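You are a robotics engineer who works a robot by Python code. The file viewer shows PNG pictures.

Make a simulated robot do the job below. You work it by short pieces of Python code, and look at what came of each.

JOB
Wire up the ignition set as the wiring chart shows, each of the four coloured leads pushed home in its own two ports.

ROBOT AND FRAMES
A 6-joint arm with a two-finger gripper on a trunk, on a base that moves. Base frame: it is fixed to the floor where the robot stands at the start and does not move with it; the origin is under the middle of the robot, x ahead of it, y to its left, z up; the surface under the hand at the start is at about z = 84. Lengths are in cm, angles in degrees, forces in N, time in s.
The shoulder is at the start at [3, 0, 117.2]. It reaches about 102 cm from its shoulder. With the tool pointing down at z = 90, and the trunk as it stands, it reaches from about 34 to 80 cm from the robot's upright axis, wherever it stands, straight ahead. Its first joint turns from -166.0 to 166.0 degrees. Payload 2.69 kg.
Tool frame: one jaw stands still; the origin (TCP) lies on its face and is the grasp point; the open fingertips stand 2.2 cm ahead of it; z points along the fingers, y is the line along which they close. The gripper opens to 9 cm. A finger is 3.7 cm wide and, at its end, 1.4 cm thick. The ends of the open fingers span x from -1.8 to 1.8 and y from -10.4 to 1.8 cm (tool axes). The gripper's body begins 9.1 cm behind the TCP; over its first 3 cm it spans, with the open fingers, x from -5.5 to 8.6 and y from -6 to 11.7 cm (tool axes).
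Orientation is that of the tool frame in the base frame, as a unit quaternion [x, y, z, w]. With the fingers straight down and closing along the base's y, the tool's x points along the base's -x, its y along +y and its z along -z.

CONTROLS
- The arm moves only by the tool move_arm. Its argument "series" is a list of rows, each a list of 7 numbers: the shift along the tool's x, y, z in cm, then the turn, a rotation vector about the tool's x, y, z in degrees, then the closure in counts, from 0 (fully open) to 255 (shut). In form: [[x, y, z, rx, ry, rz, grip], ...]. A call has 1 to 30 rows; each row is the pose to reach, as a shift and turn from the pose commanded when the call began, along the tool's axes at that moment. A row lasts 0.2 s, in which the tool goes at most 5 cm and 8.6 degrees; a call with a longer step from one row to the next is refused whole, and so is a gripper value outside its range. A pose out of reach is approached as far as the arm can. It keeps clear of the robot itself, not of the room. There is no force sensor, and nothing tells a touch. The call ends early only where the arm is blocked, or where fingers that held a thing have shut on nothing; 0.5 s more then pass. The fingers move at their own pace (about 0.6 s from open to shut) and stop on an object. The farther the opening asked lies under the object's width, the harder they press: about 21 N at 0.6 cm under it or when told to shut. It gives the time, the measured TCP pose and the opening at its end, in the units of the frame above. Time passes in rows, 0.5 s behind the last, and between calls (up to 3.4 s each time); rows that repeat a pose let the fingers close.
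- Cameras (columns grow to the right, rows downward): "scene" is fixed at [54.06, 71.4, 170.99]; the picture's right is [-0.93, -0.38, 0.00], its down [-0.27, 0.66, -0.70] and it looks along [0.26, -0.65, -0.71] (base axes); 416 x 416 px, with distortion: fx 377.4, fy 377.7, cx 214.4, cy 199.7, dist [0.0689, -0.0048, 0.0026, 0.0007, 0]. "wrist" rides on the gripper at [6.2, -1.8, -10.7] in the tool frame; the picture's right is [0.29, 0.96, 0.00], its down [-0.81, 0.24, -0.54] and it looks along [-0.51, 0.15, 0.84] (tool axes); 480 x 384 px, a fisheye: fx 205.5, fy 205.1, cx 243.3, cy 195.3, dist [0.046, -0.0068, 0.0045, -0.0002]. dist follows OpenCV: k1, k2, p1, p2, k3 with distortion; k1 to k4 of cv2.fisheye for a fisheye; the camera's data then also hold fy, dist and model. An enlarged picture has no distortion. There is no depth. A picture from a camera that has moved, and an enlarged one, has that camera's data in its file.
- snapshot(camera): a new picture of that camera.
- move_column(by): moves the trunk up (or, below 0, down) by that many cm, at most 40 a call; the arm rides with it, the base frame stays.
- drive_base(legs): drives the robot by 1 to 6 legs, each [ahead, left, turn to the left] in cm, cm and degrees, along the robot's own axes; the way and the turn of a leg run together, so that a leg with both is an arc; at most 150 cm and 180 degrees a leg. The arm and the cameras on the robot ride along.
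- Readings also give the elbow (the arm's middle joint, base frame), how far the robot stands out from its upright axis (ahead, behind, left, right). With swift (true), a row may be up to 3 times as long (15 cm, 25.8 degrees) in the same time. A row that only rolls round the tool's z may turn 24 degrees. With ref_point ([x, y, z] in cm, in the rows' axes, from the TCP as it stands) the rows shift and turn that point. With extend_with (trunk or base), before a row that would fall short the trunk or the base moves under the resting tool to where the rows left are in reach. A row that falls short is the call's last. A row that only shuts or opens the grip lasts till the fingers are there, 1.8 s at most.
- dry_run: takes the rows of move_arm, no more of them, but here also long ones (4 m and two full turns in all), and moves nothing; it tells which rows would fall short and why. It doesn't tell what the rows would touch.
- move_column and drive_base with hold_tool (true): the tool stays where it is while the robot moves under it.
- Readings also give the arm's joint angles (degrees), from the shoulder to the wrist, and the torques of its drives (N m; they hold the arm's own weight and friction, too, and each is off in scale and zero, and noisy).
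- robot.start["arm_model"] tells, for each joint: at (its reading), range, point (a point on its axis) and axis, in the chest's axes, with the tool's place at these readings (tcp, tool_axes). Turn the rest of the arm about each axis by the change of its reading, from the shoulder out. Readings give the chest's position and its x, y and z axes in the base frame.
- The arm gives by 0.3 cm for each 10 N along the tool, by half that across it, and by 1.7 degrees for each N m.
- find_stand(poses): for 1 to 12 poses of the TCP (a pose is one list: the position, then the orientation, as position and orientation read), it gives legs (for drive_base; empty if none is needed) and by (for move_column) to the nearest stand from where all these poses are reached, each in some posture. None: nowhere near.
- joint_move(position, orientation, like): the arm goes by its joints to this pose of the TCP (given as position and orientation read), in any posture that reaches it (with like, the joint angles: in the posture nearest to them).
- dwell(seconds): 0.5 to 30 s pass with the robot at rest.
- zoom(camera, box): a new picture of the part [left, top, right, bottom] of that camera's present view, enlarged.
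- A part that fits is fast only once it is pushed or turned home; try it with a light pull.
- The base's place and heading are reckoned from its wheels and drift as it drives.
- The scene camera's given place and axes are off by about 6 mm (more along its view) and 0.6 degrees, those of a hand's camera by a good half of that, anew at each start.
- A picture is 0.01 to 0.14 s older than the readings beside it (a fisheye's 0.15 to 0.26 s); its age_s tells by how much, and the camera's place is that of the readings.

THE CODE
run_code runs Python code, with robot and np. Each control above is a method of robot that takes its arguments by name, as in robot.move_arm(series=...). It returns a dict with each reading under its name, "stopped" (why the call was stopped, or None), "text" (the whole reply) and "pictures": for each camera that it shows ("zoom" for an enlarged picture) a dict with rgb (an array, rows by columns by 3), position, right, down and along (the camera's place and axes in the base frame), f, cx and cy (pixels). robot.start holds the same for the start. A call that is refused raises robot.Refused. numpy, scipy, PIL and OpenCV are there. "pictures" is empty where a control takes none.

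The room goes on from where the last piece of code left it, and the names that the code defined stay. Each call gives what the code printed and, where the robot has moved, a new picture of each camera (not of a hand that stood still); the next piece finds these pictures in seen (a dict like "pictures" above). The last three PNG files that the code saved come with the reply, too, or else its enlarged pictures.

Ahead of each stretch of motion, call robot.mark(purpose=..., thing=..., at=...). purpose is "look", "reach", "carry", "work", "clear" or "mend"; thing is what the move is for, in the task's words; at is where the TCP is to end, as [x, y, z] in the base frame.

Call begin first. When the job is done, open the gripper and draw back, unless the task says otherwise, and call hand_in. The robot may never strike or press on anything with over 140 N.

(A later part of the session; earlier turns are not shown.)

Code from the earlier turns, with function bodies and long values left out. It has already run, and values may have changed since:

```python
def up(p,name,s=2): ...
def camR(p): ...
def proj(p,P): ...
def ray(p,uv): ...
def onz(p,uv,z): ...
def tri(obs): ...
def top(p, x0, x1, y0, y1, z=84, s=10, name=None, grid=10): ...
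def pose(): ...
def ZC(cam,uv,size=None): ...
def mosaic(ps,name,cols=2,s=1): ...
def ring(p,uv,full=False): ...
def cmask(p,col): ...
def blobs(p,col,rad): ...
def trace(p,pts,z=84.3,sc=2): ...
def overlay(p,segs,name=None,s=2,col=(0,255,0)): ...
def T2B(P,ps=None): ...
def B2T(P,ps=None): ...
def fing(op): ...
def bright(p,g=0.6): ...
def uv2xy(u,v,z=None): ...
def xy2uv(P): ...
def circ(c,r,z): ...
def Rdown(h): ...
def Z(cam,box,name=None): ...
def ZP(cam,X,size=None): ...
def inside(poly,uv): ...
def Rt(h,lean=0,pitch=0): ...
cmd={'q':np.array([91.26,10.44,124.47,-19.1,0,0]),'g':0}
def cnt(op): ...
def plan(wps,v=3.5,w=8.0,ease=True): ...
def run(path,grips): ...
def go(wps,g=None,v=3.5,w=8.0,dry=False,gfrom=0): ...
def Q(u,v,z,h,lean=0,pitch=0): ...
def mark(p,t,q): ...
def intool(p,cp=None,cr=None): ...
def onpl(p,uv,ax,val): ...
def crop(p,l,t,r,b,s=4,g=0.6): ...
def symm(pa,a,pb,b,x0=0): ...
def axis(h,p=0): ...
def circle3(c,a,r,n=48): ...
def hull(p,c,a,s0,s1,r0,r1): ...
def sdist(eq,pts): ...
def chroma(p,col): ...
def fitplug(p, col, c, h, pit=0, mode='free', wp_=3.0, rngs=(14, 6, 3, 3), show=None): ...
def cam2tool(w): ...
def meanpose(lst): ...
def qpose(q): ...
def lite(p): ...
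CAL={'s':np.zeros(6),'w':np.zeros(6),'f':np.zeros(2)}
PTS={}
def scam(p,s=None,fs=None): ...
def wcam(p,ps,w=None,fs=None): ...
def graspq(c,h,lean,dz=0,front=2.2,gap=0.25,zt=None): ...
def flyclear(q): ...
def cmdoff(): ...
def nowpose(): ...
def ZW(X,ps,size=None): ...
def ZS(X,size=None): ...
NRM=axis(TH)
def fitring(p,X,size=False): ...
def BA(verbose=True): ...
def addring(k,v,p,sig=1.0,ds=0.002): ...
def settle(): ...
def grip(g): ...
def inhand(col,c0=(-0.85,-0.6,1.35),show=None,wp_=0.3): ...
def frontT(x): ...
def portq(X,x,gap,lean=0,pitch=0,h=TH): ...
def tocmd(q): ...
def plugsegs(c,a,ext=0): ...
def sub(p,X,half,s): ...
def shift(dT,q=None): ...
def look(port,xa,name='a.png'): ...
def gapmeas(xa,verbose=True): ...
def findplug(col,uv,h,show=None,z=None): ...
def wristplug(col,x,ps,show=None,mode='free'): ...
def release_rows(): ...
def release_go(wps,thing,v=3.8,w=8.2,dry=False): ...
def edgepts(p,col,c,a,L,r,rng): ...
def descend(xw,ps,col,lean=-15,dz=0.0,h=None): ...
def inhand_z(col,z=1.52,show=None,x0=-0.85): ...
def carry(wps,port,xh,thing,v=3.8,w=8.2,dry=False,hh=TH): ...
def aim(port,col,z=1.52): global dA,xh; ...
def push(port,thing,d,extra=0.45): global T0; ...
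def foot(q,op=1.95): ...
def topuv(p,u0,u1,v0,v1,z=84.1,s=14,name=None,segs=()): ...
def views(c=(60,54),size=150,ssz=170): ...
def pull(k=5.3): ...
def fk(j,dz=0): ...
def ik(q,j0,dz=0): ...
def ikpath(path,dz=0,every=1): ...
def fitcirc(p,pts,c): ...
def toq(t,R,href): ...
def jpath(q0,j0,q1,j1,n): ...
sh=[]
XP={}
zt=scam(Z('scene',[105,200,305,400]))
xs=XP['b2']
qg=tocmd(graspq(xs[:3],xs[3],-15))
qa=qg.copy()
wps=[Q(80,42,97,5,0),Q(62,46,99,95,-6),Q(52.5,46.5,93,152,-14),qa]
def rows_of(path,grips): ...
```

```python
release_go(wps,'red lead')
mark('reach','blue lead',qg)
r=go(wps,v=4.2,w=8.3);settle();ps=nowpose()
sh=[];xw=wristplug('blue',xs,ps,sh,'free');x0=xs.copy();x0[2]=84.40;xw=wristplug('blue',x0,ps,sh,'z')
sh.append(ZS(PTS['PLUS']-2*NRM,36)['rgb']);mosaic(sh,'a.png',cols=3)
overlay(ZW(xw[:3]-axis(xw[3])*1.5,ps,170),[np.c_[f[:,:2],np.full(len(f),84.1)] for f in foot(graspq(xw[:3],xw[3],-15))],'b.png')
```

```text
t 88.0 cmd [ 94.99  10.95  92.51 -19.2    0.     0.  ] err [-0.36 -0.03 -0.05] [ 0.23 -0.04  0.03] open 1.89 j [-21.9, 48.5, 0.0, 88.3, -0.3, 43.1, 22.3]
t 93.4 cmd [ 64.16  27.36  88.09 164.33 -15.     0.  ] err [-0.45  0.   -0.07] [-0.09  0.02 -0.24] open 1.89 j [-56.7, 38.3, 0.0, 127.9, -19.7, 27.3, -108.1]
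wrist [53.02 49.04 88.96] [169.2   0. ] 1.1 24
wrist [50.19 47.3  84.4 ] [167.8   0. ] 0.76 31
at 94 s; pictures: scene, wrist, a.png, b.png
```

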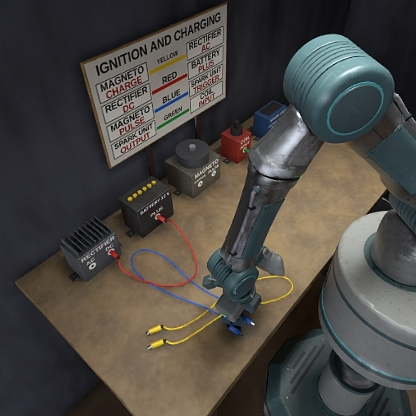

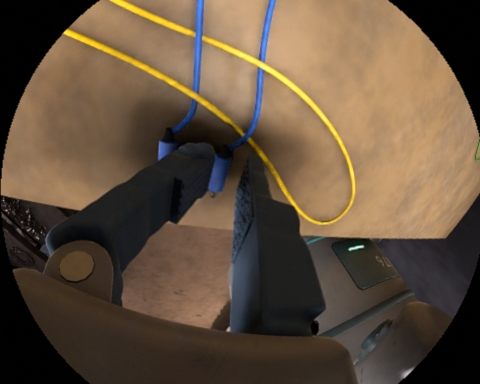

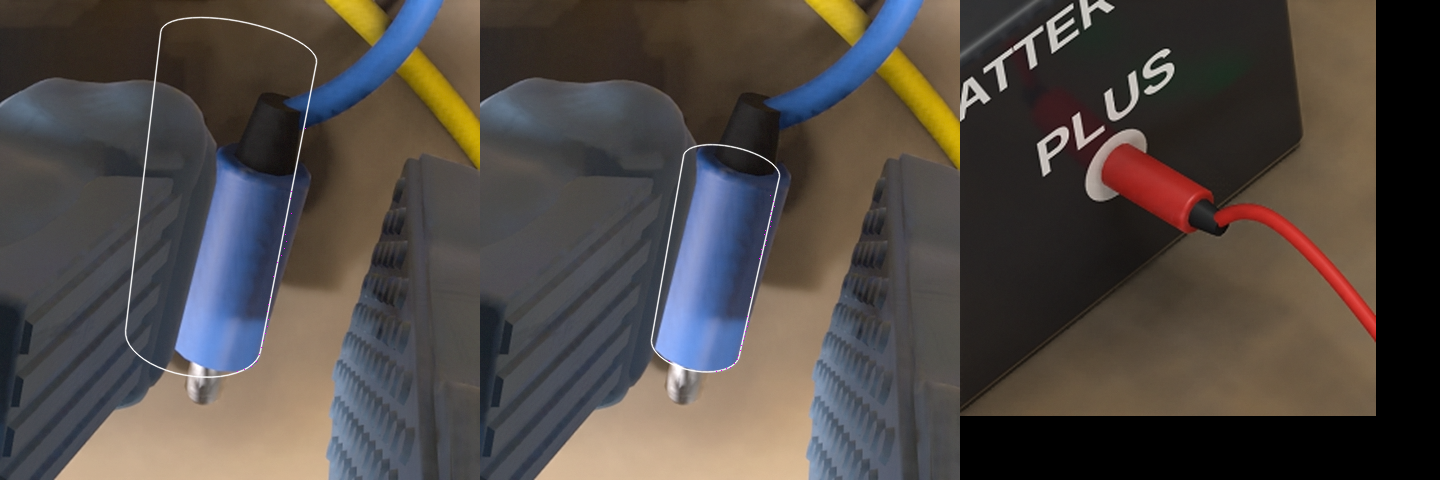

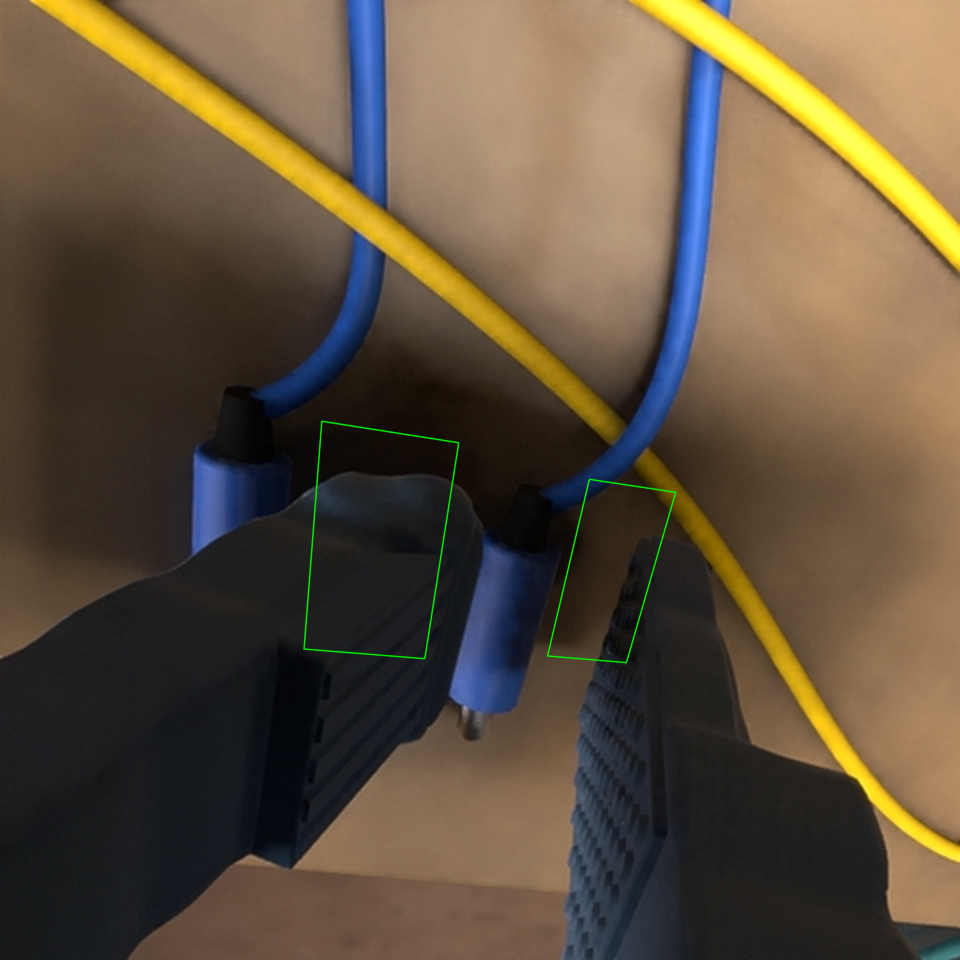

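```python
_cmask=cmask
def cmask(p,col):
    if col=='blue' and p.get('cam')=='wrist':
        a=p['rgb'].astype(float);r,g,b=a[...,0],a[...,1],a[...,2];return (b-g)/(r+g+b+15)-BT[0]
    return _cmask(p,col)
BT=[0.055]
sh=[];xw=wristplug('blue',x0,ps,sh,'free');xw=wristplug('blue',x0,ps,sh,'z');mosaic(sh,'a.png',s=1.5);print(ps[0]-cmd['q'][:3],cmdoff()[-1])
overlay(ZW(xw[:3]-axis(xw[3])*1.5,ps,170),[np.c_[f[:,:2],np.full(len(f),84.1)] for f in foot(graspq(xw[:3],xw[3],-15))],'b.png')
```

```text
wrist [50.29 47.28 84.52] [164.5  -0. ] 0.21 48
wrist [50.21 47.24 84.4 ] [164.8   0. ] 0.26 49
[-0.47832951 -0.07808666 -0.03510103] [-0.51366266 -0.07074261 -0.06147661  0.02331813  0.06262684  0.16262104]
at 94 s; pictures: a.png, b.png
```

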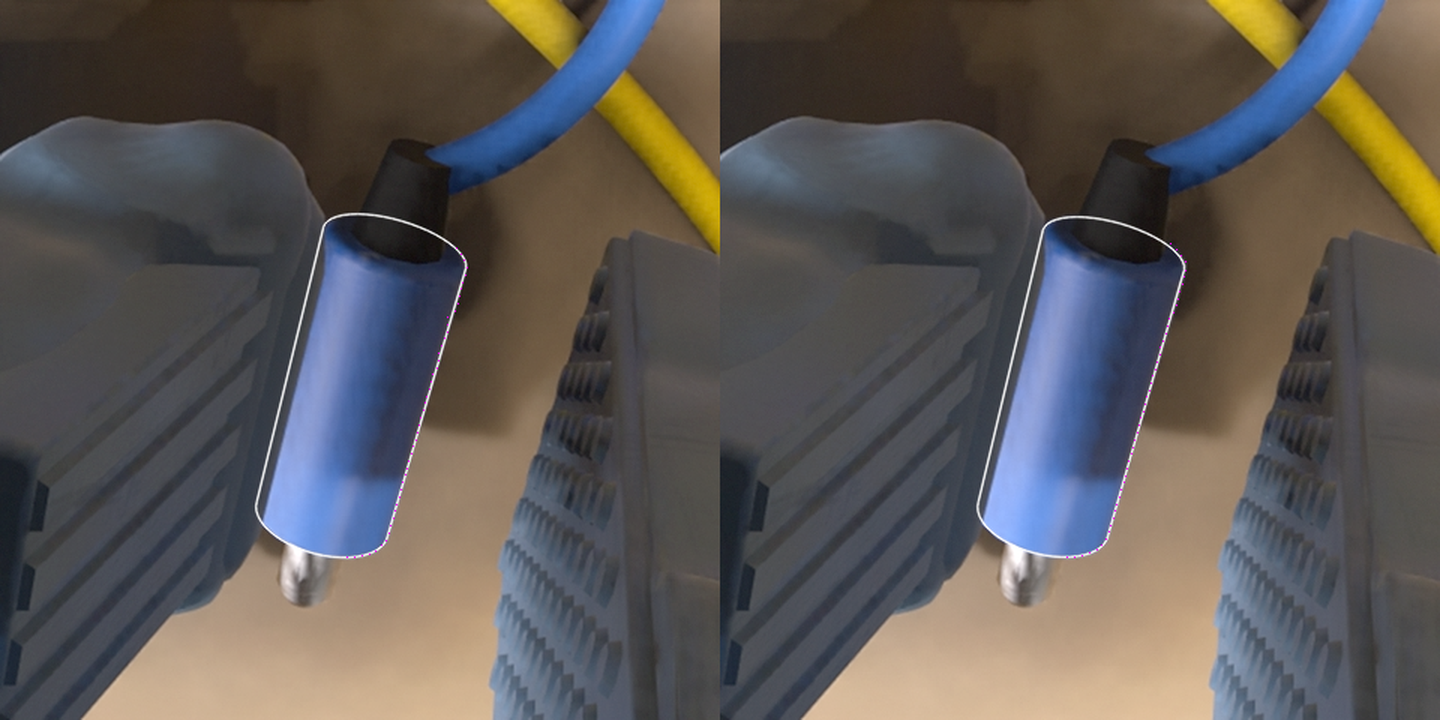

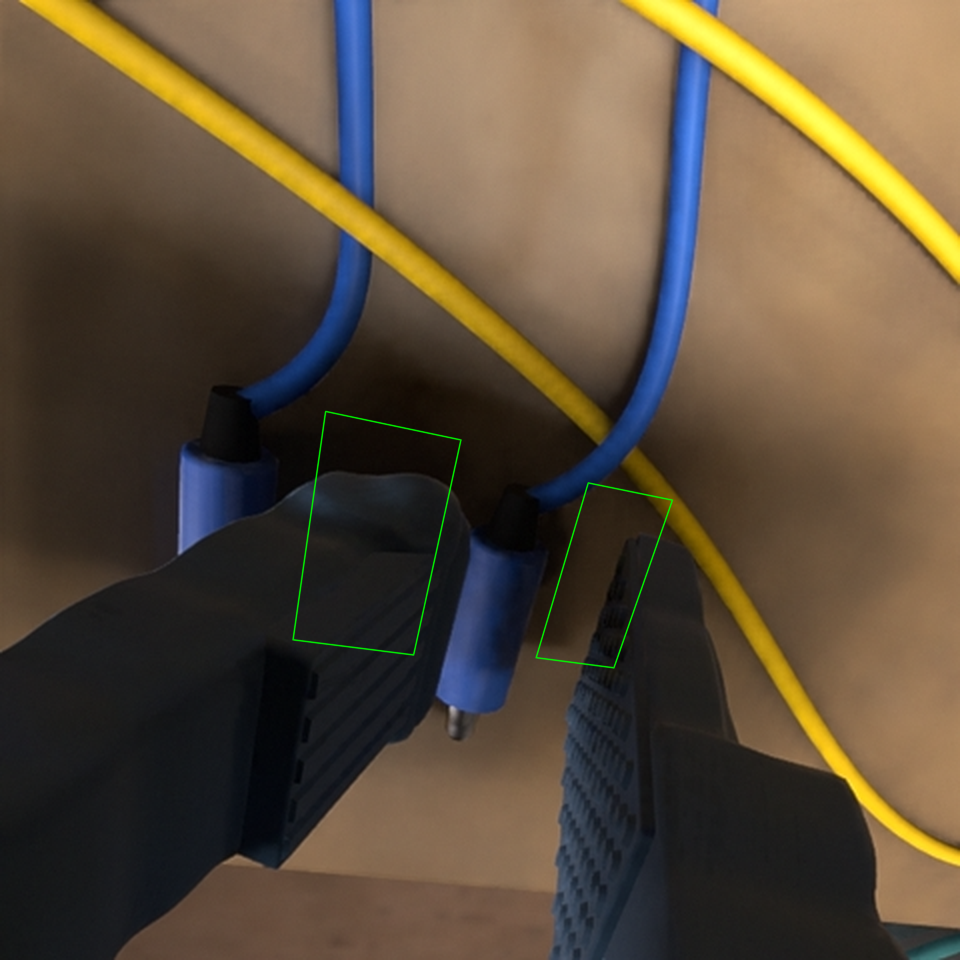

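```python
xw[3]=164.5
xh=descend(xw,ps,'blue',dz=-0.1)
```

```text
d [ 0.    0.11 -2.22  0.17  0.    0.  ]
t 95.1 cmd [ 64.16  27.47  85.87 164.5  -15.     0.  ] err [-0.33 -0.2   0.2 ] [0.04 0.06 0.05] open 0.67 j [-56.9, 41.2, 0.0, 127.0, -21.2, 25.3, -106.3]
[1.98, -17.07, 1.28, -1.75, 0.45, 0.21, 0.0]
in hand [ -7.96   1.05  17.67 219.59  -0.  ] 0.16 3
plug z 69.22032086316874
at 95 s; pictures: scene, wrist, a.png
```

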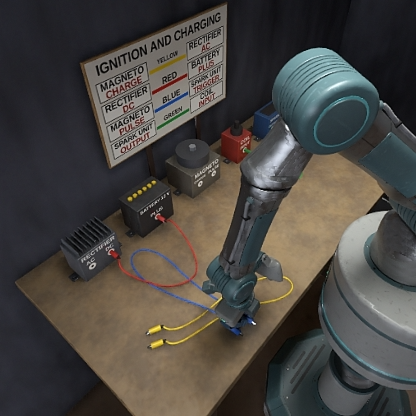

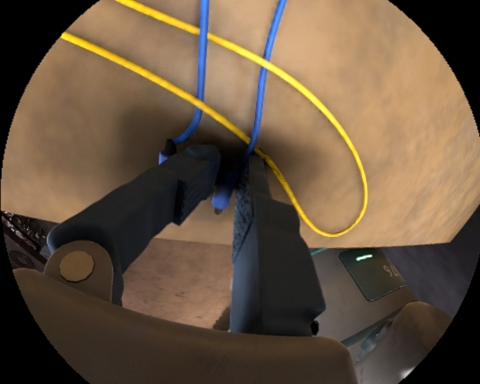

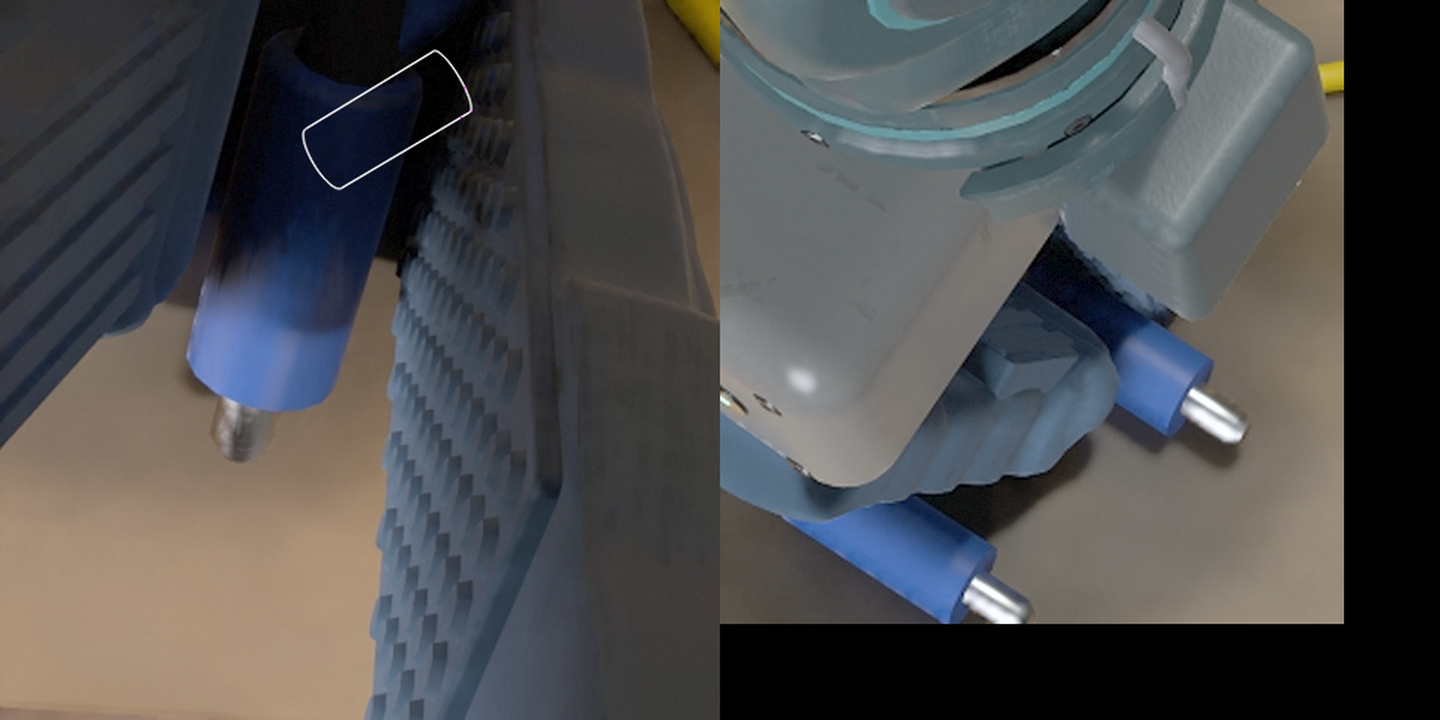

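```python
r=settle();print(r['opening'])
sh=[];xh=inhand_z('blue',1.55,sh);sh.append(bright(ZC('wrist',(240,170)),.45)['rgb']);mosaic(sh,'a.png',s=1.5)
wps=[Q(52.5,46,93,150,-8),Q(57,38,105,95,0),Q(64,20,110,35,0),Q(66,-2,113,-10,0)]
go(wps+[Q(64,-22,122,-19.2),Q(62,-22,140,-19.2)],dry=True)
```

```text
0.67
in hand [ -1.12  -0.59   1.55 180.19  -0.  ] 0.38 22 open 0.67
36 every row is in reach
at 97 s; pictures: scene, wrist, a.png
```

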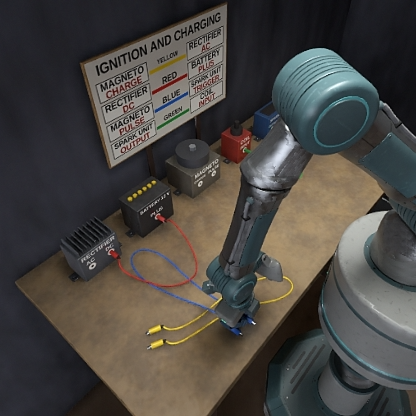

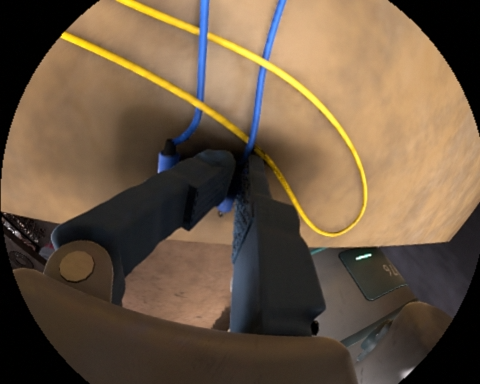

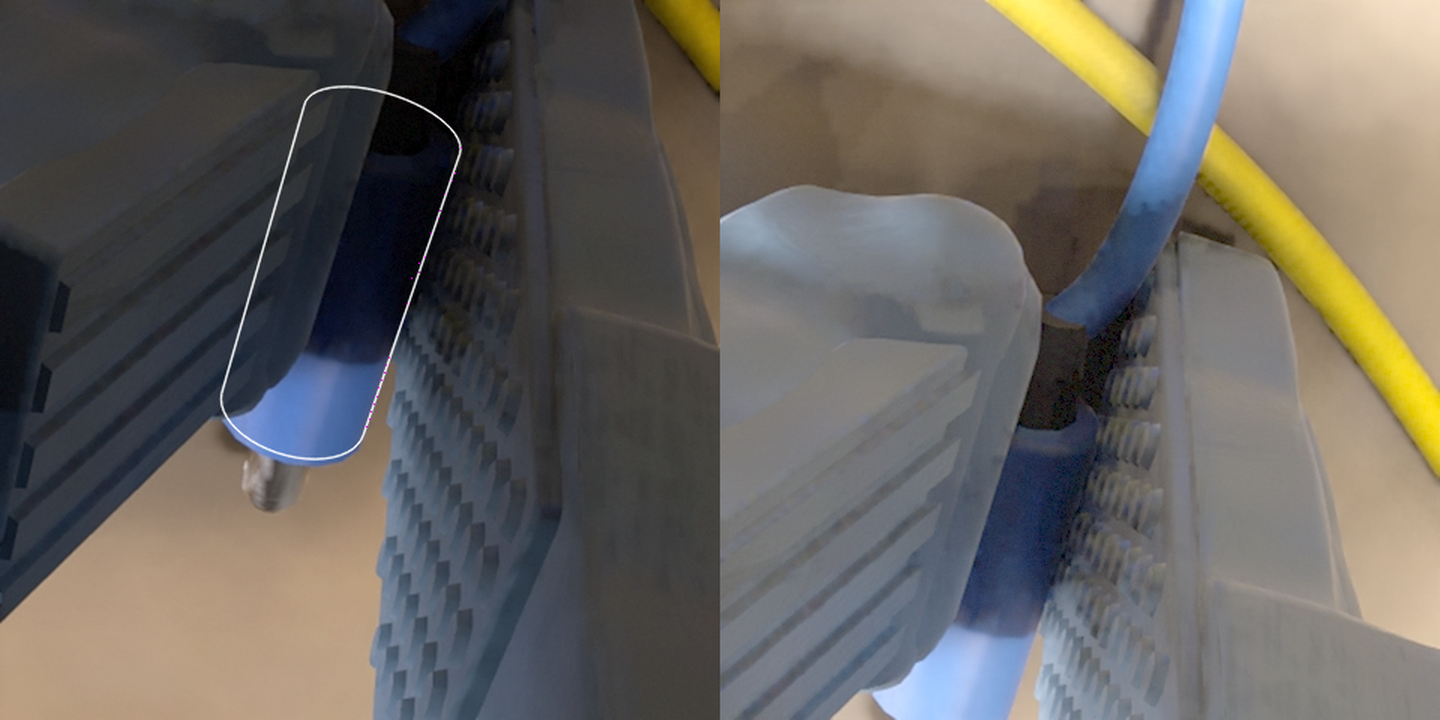

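```python
mark('carry','blue lead',wps[-1])
r=go(wps,v=3.2);settle()
va,vb=views((60,42),170,190)
```

```text
t 103.2 cmd [ 61.67 -23.59 113.   -10.     0.     0.  ] err [-0.45 -0.03  0.17] [ 0.    0.   -0.24] open 0.65 j [28.8, 8.8, 0.0, 118.6, 0.0, 52.5, -38.1]
at 104 s; pictures: scene, wrist, a.png, b.png
```

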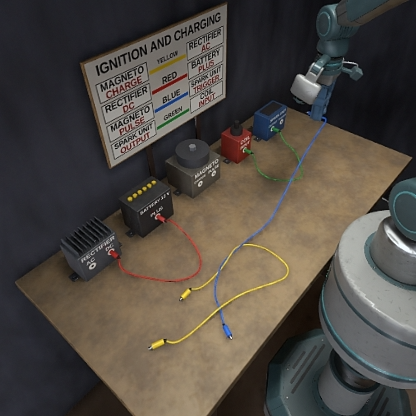

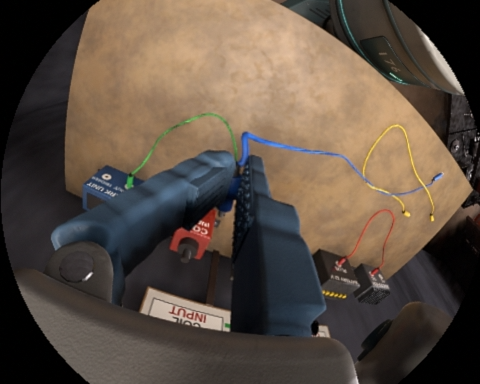

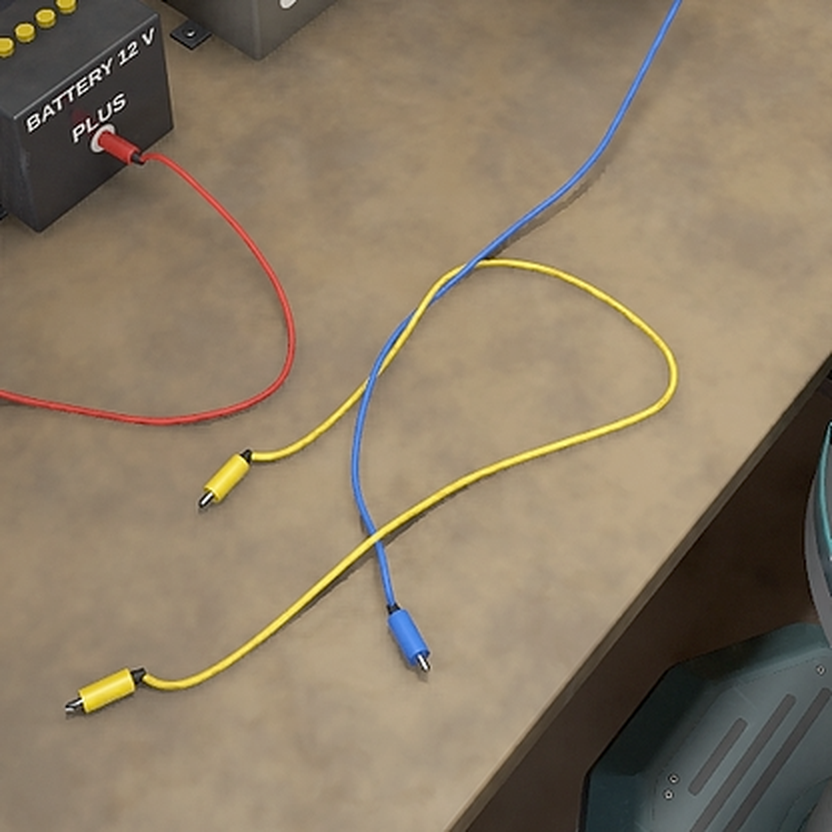

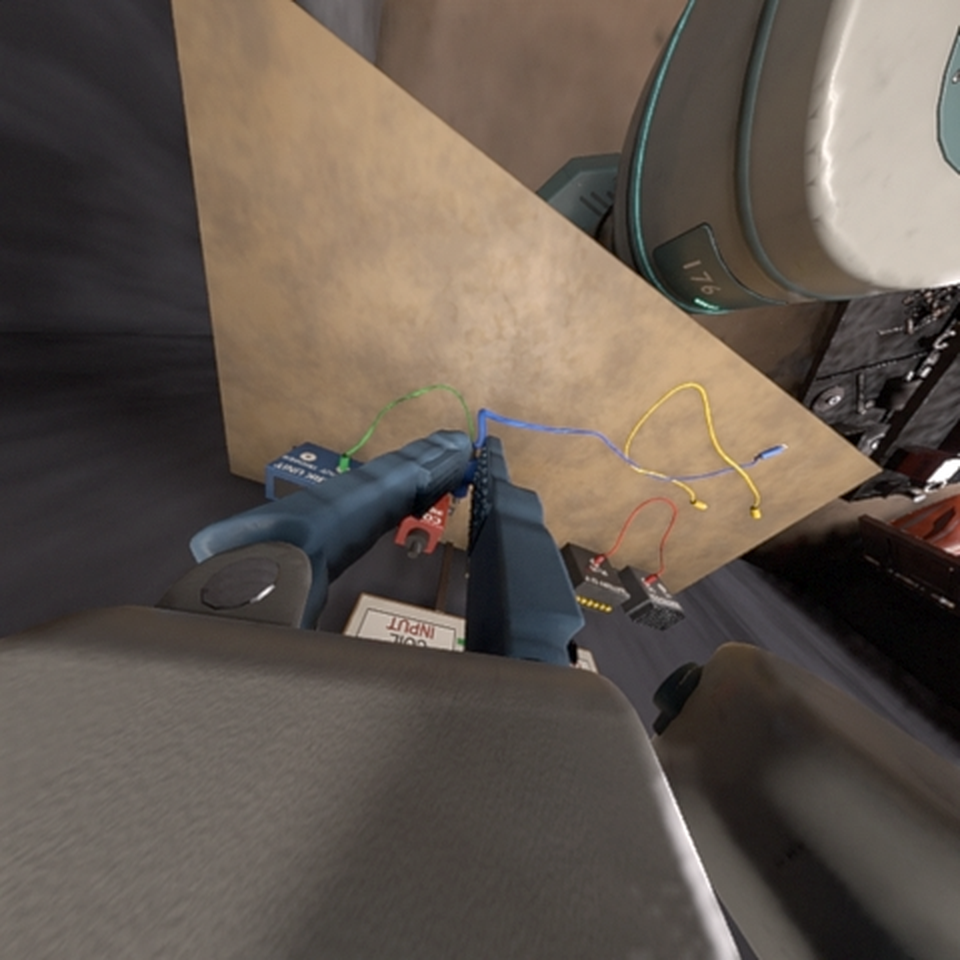

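```python
wps=[Q(65,2,130,-15,0,-8),Q(64,12,150,-19.2,0,-25)]
go(wps+[Q(64,16,165,-19.2,0,-42)],dry=True)
mark('carry','blue lead',wps[-1])
r=go(wps,v=3.2);settle()
va,vb=views((60,42),150,150)
```

```text
17 every row is in reach
t 111.9 cmd [ 64.39  -9.71 150.   -19.2    0.   -25.  ] err [-0.29  0.09  0.11] [-0.03  0.16 -0.21] open 0.65 j [14.1, -17.7, 0.0, 90.8, 5.9, 82.7, -13.6]
at 113 s; pictures: scene, wrist, a.png, b.png
```

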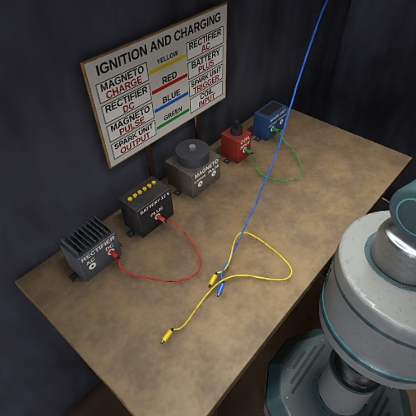

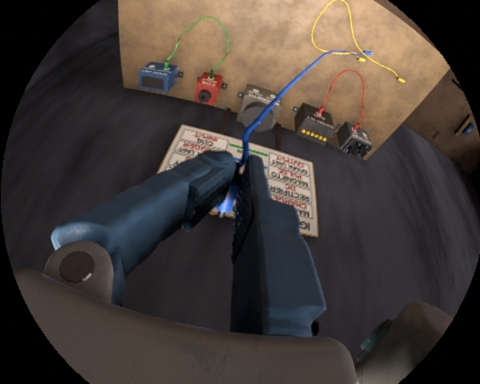

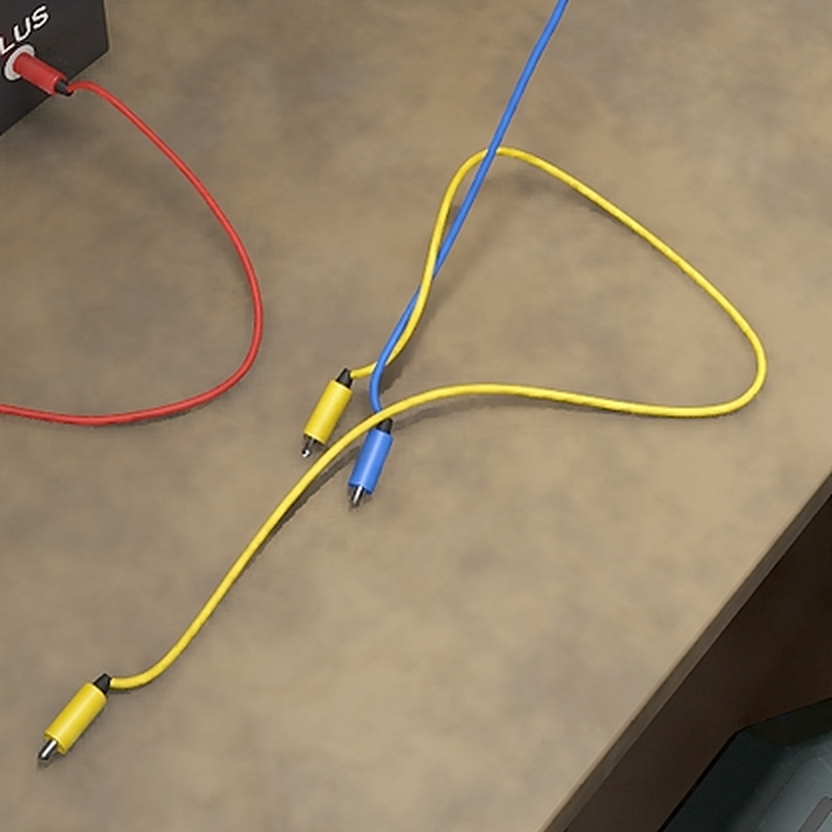

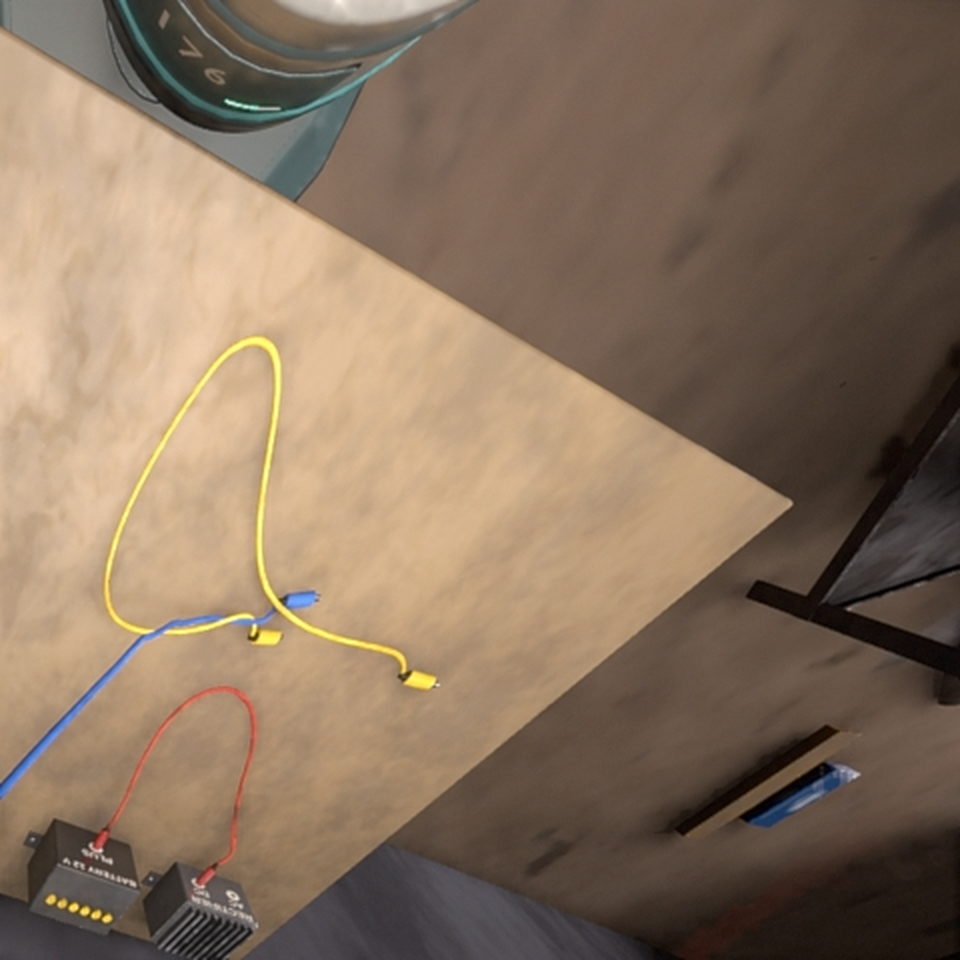

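```python
wps=[Q(64,18,166,-19.2,0,-43)]
go(wps+[Q(64,14,172,-19.2,0,-52)],dry=True)
mark('carry','blue lead',wps[-1])
r=go(wps,v=2.4);settle()
va,vb=views((62,30),130,170)
```

```text
9 every row is in reach
t 115.2 cmd [ 66.36  -4.05 166.   -19.2    0.   -43.  ] err [-0.06 -0.06  0.13] [-0.06  0.06 -0.13] open 0.65 j [0.8, -16.5, 0.0, 68.0, 0.3, 85.4, -0.5]
at 117 s; pictures: scene, wrist, a.png, b.png
```

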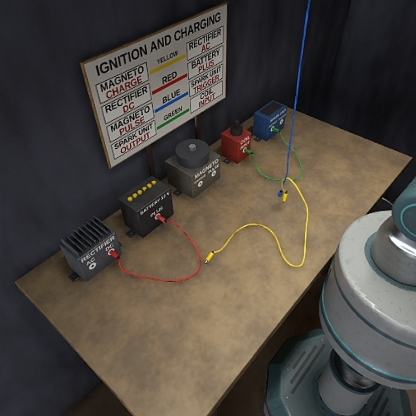

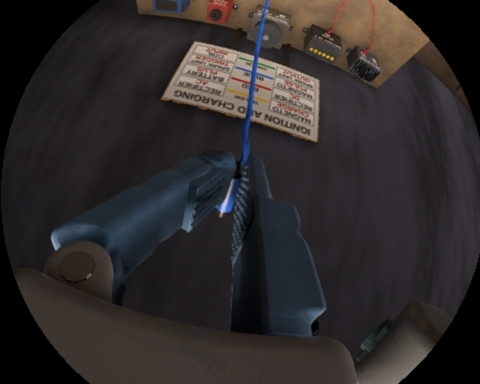

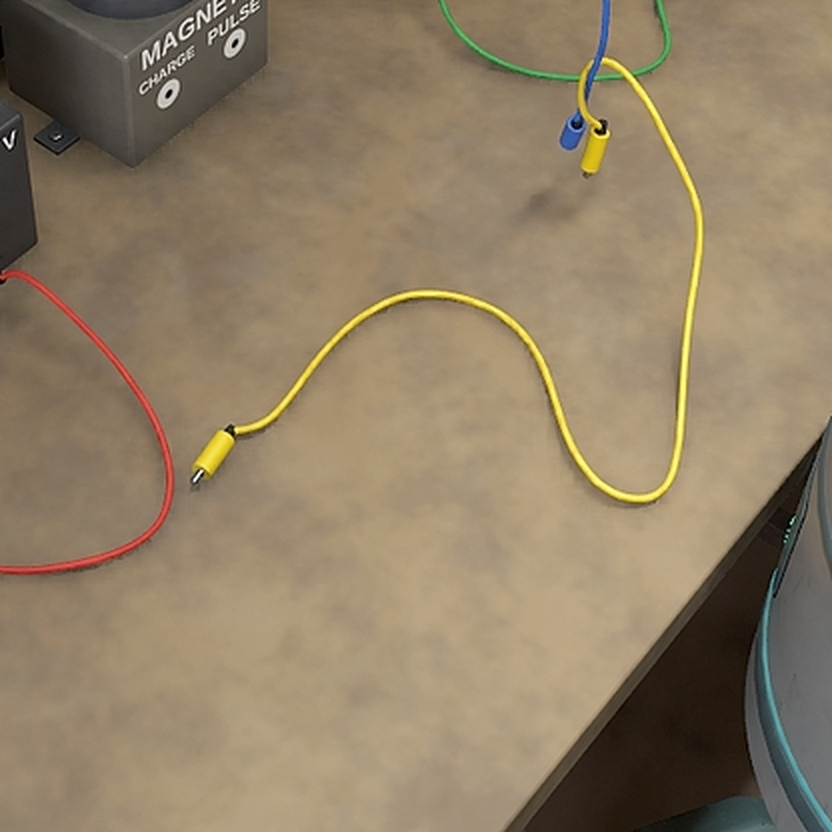

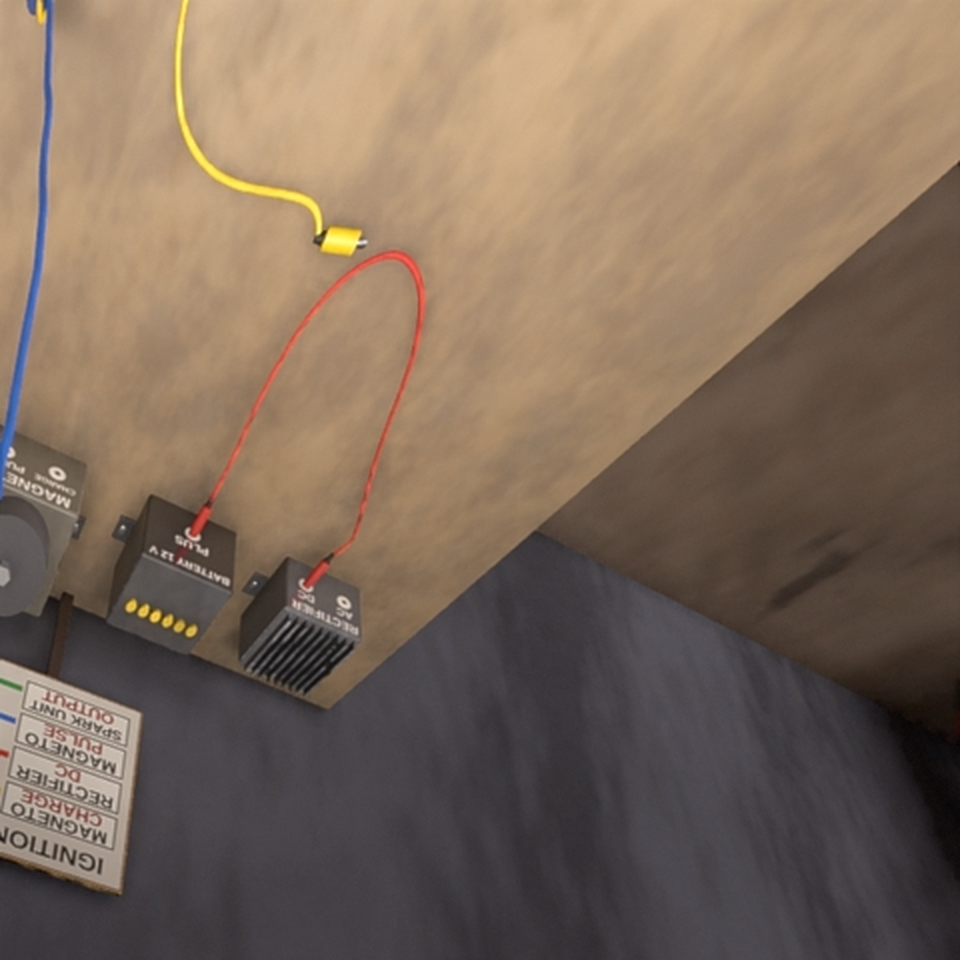

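```python
a1=scam(ZC('scene',(285,190),44))
robot.dwell(seconds=0.8)
a2=scam(ZC('scene',(285,190),44));mosaic([bright(a1,.8),bright(a2,.8)],'a.png',s=2)
ps=nowpose();b1_=wcam(Z('wrist',[245,0,290,30]),ps);up(b1_,'b.png');print(b1_['f'])
```

```text
1410.3756918745012
at 121 s; pictures: scene, wrist, a.png, b.png
```

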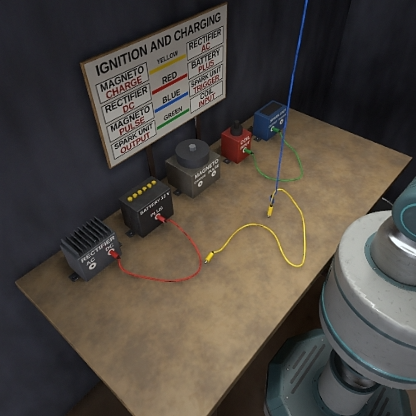

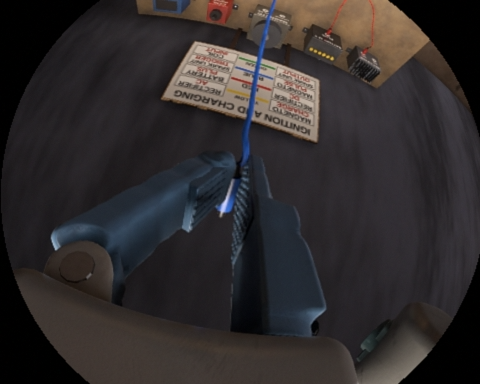

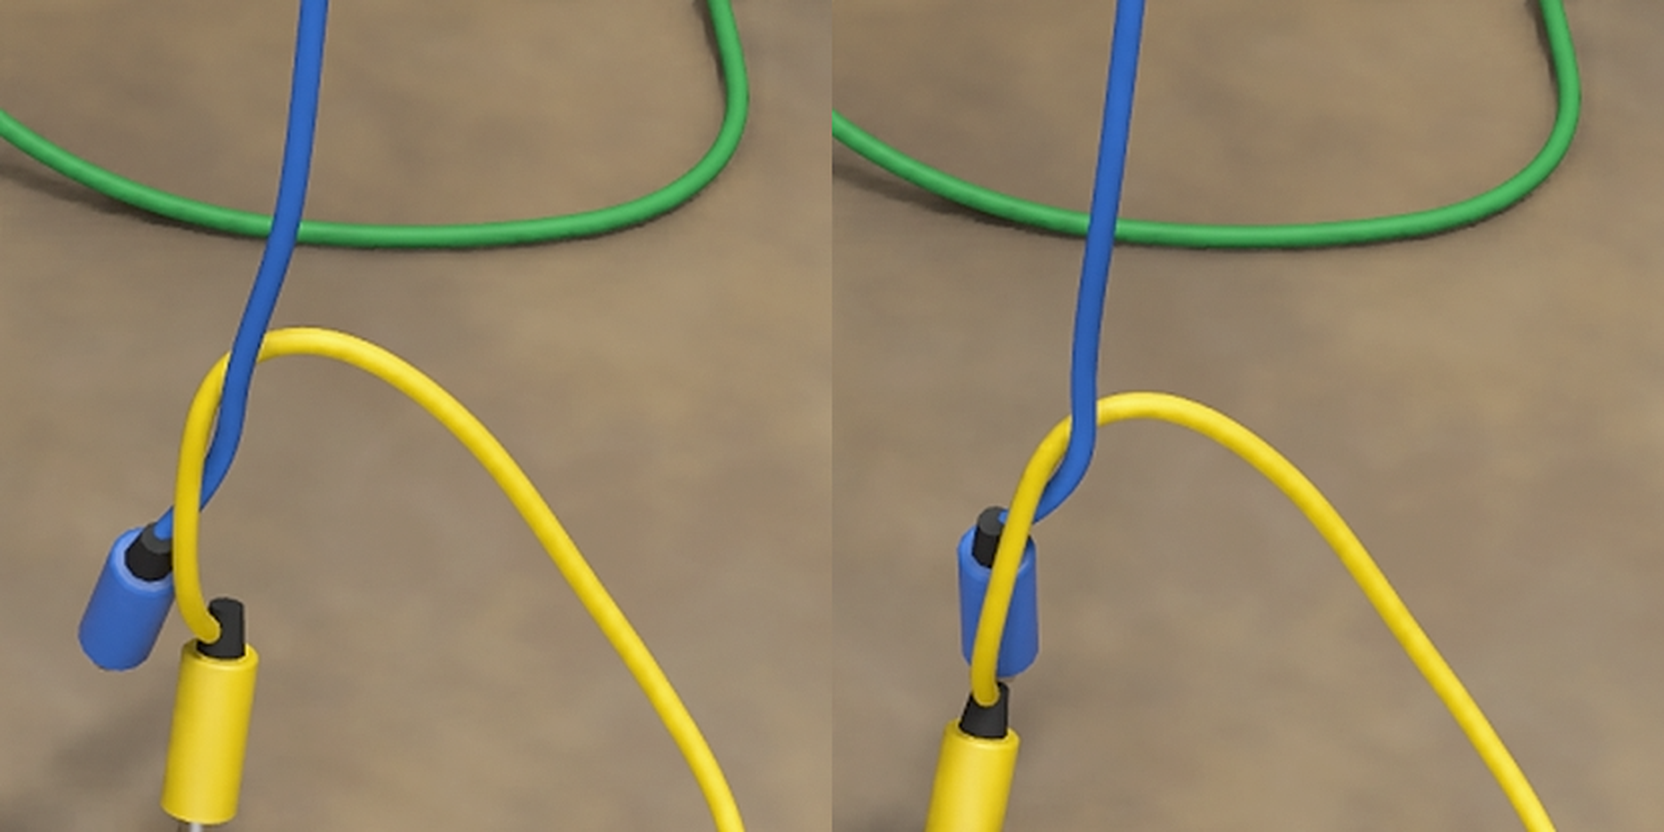

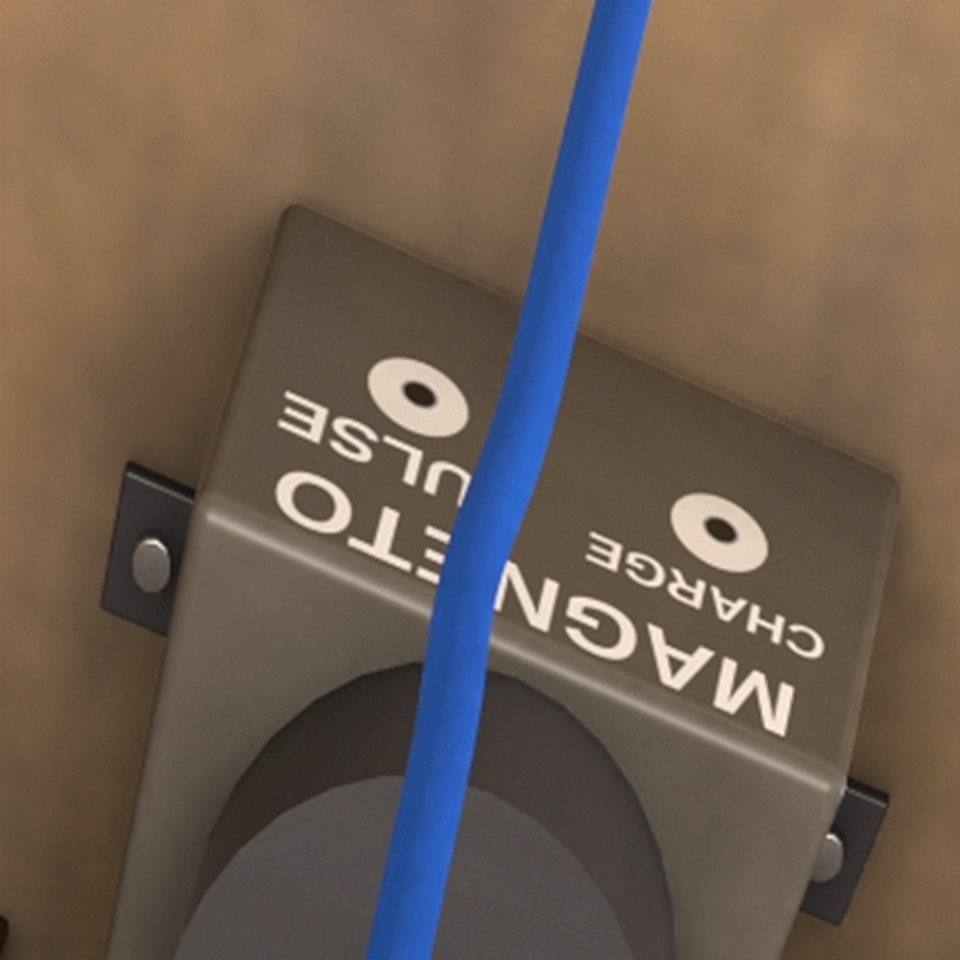

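```python
wps=[Q(62,14,174,-19.2,0,-54)]
go(wps,dry=True)
mark('carry','blue lead',wps[-1])
r=run(plan(wps,v=4.8,ease=False),[255]*10);settle();robot.dwell(seconds=0.8)
up(bright(ZS(uv2xy(62,24,85),170),.8),'a.png');up(bright(scam(ZC('scene',(290,185),70)),.8),'b.png')
```

```text
4 every row is in reach
t 122.2 cmd [ 63.16  -7.17 174.   -19.2    0.   -54.  ] err [ 0.02 -0.07  0.15] [ 0.    0.04 -0.34] open 0.65 j [16.5, -14.8, 0.0, 55.6, 13.2, 86.5, -11.0]
at 124 s; pictures: scene, wrist, a.png, b.png
```

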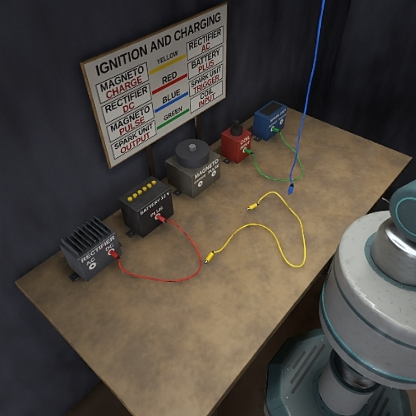

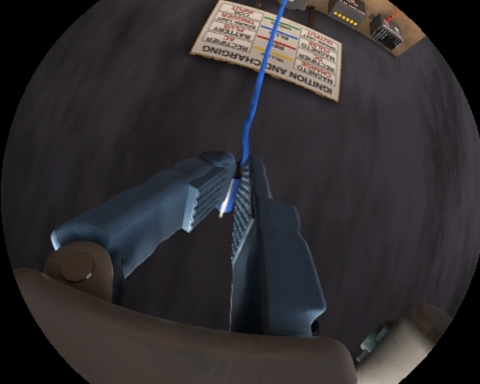

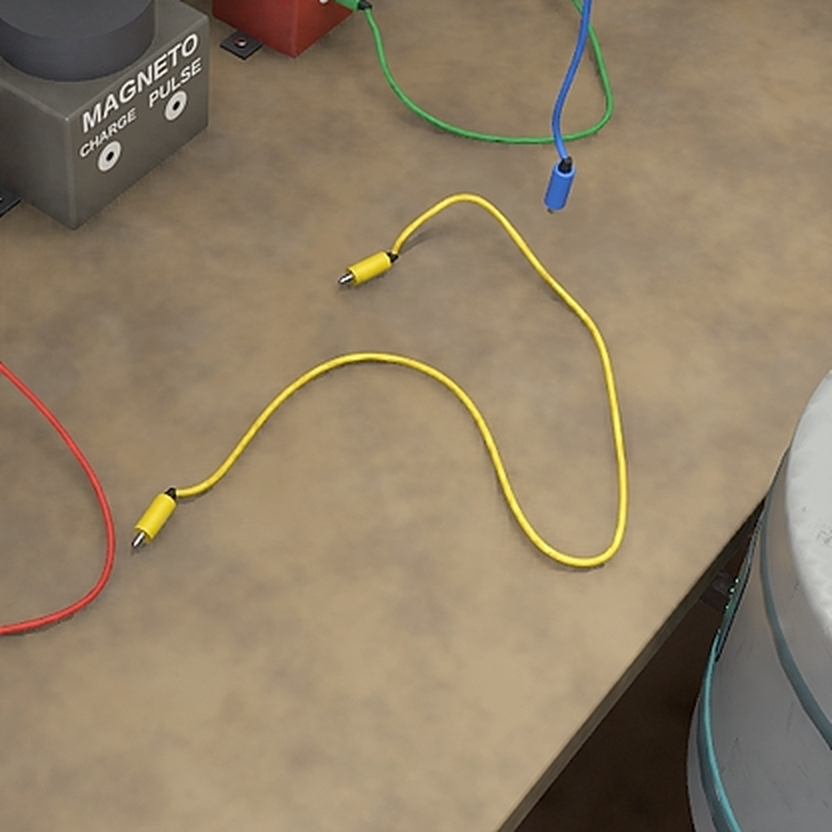

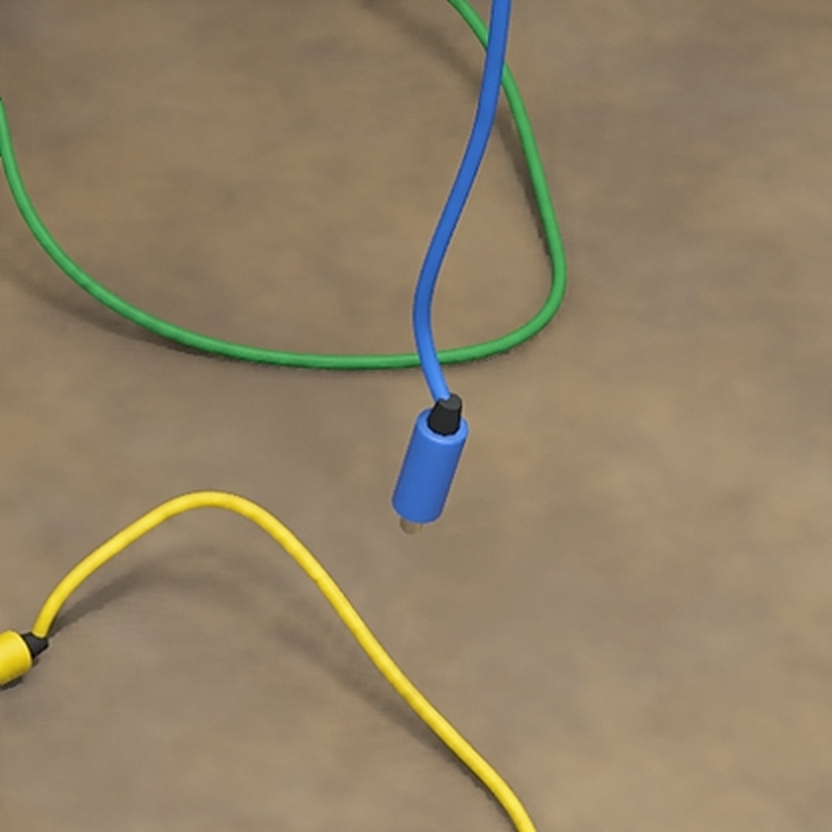

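```python
wps=[Q(63,-6,170,-38,0,-52),Q(60,-25,165,-54,0,-50)]
wd=[Q(60.5,-21,157,-50,0,-40),Q(63,-8,135,-38,0,-18),Q(69,6,112,-26,0,-3),Q(79,14,96,-19.2)]
go(wps+wd,dry=True)
mark('carry','blue lead',wps[-1])
r=go(wps,v=4.0);settle()
up(bright(ZS(uv2xy(62,-10,85),170),.8),'a.png')
zt=scam(Z('scene',[150,110,400,360]));topuv(zt,42,92,-45,55,s=10,name='b.png')
```

```text
37 every row is in reach
t 129.2 cmd [ 48.44 -43.34 165.   -54.     0.   -50.  ] err [-0.15 -0.12  0.2 ] [ 0.17 -0.01  0.01] open 0.65 j [63.4, 4.2, 0.0, 53.7, 22.0, 76.6, -24.5]
at 131 s; pictures: scene, wrist, a.png, b.png
```

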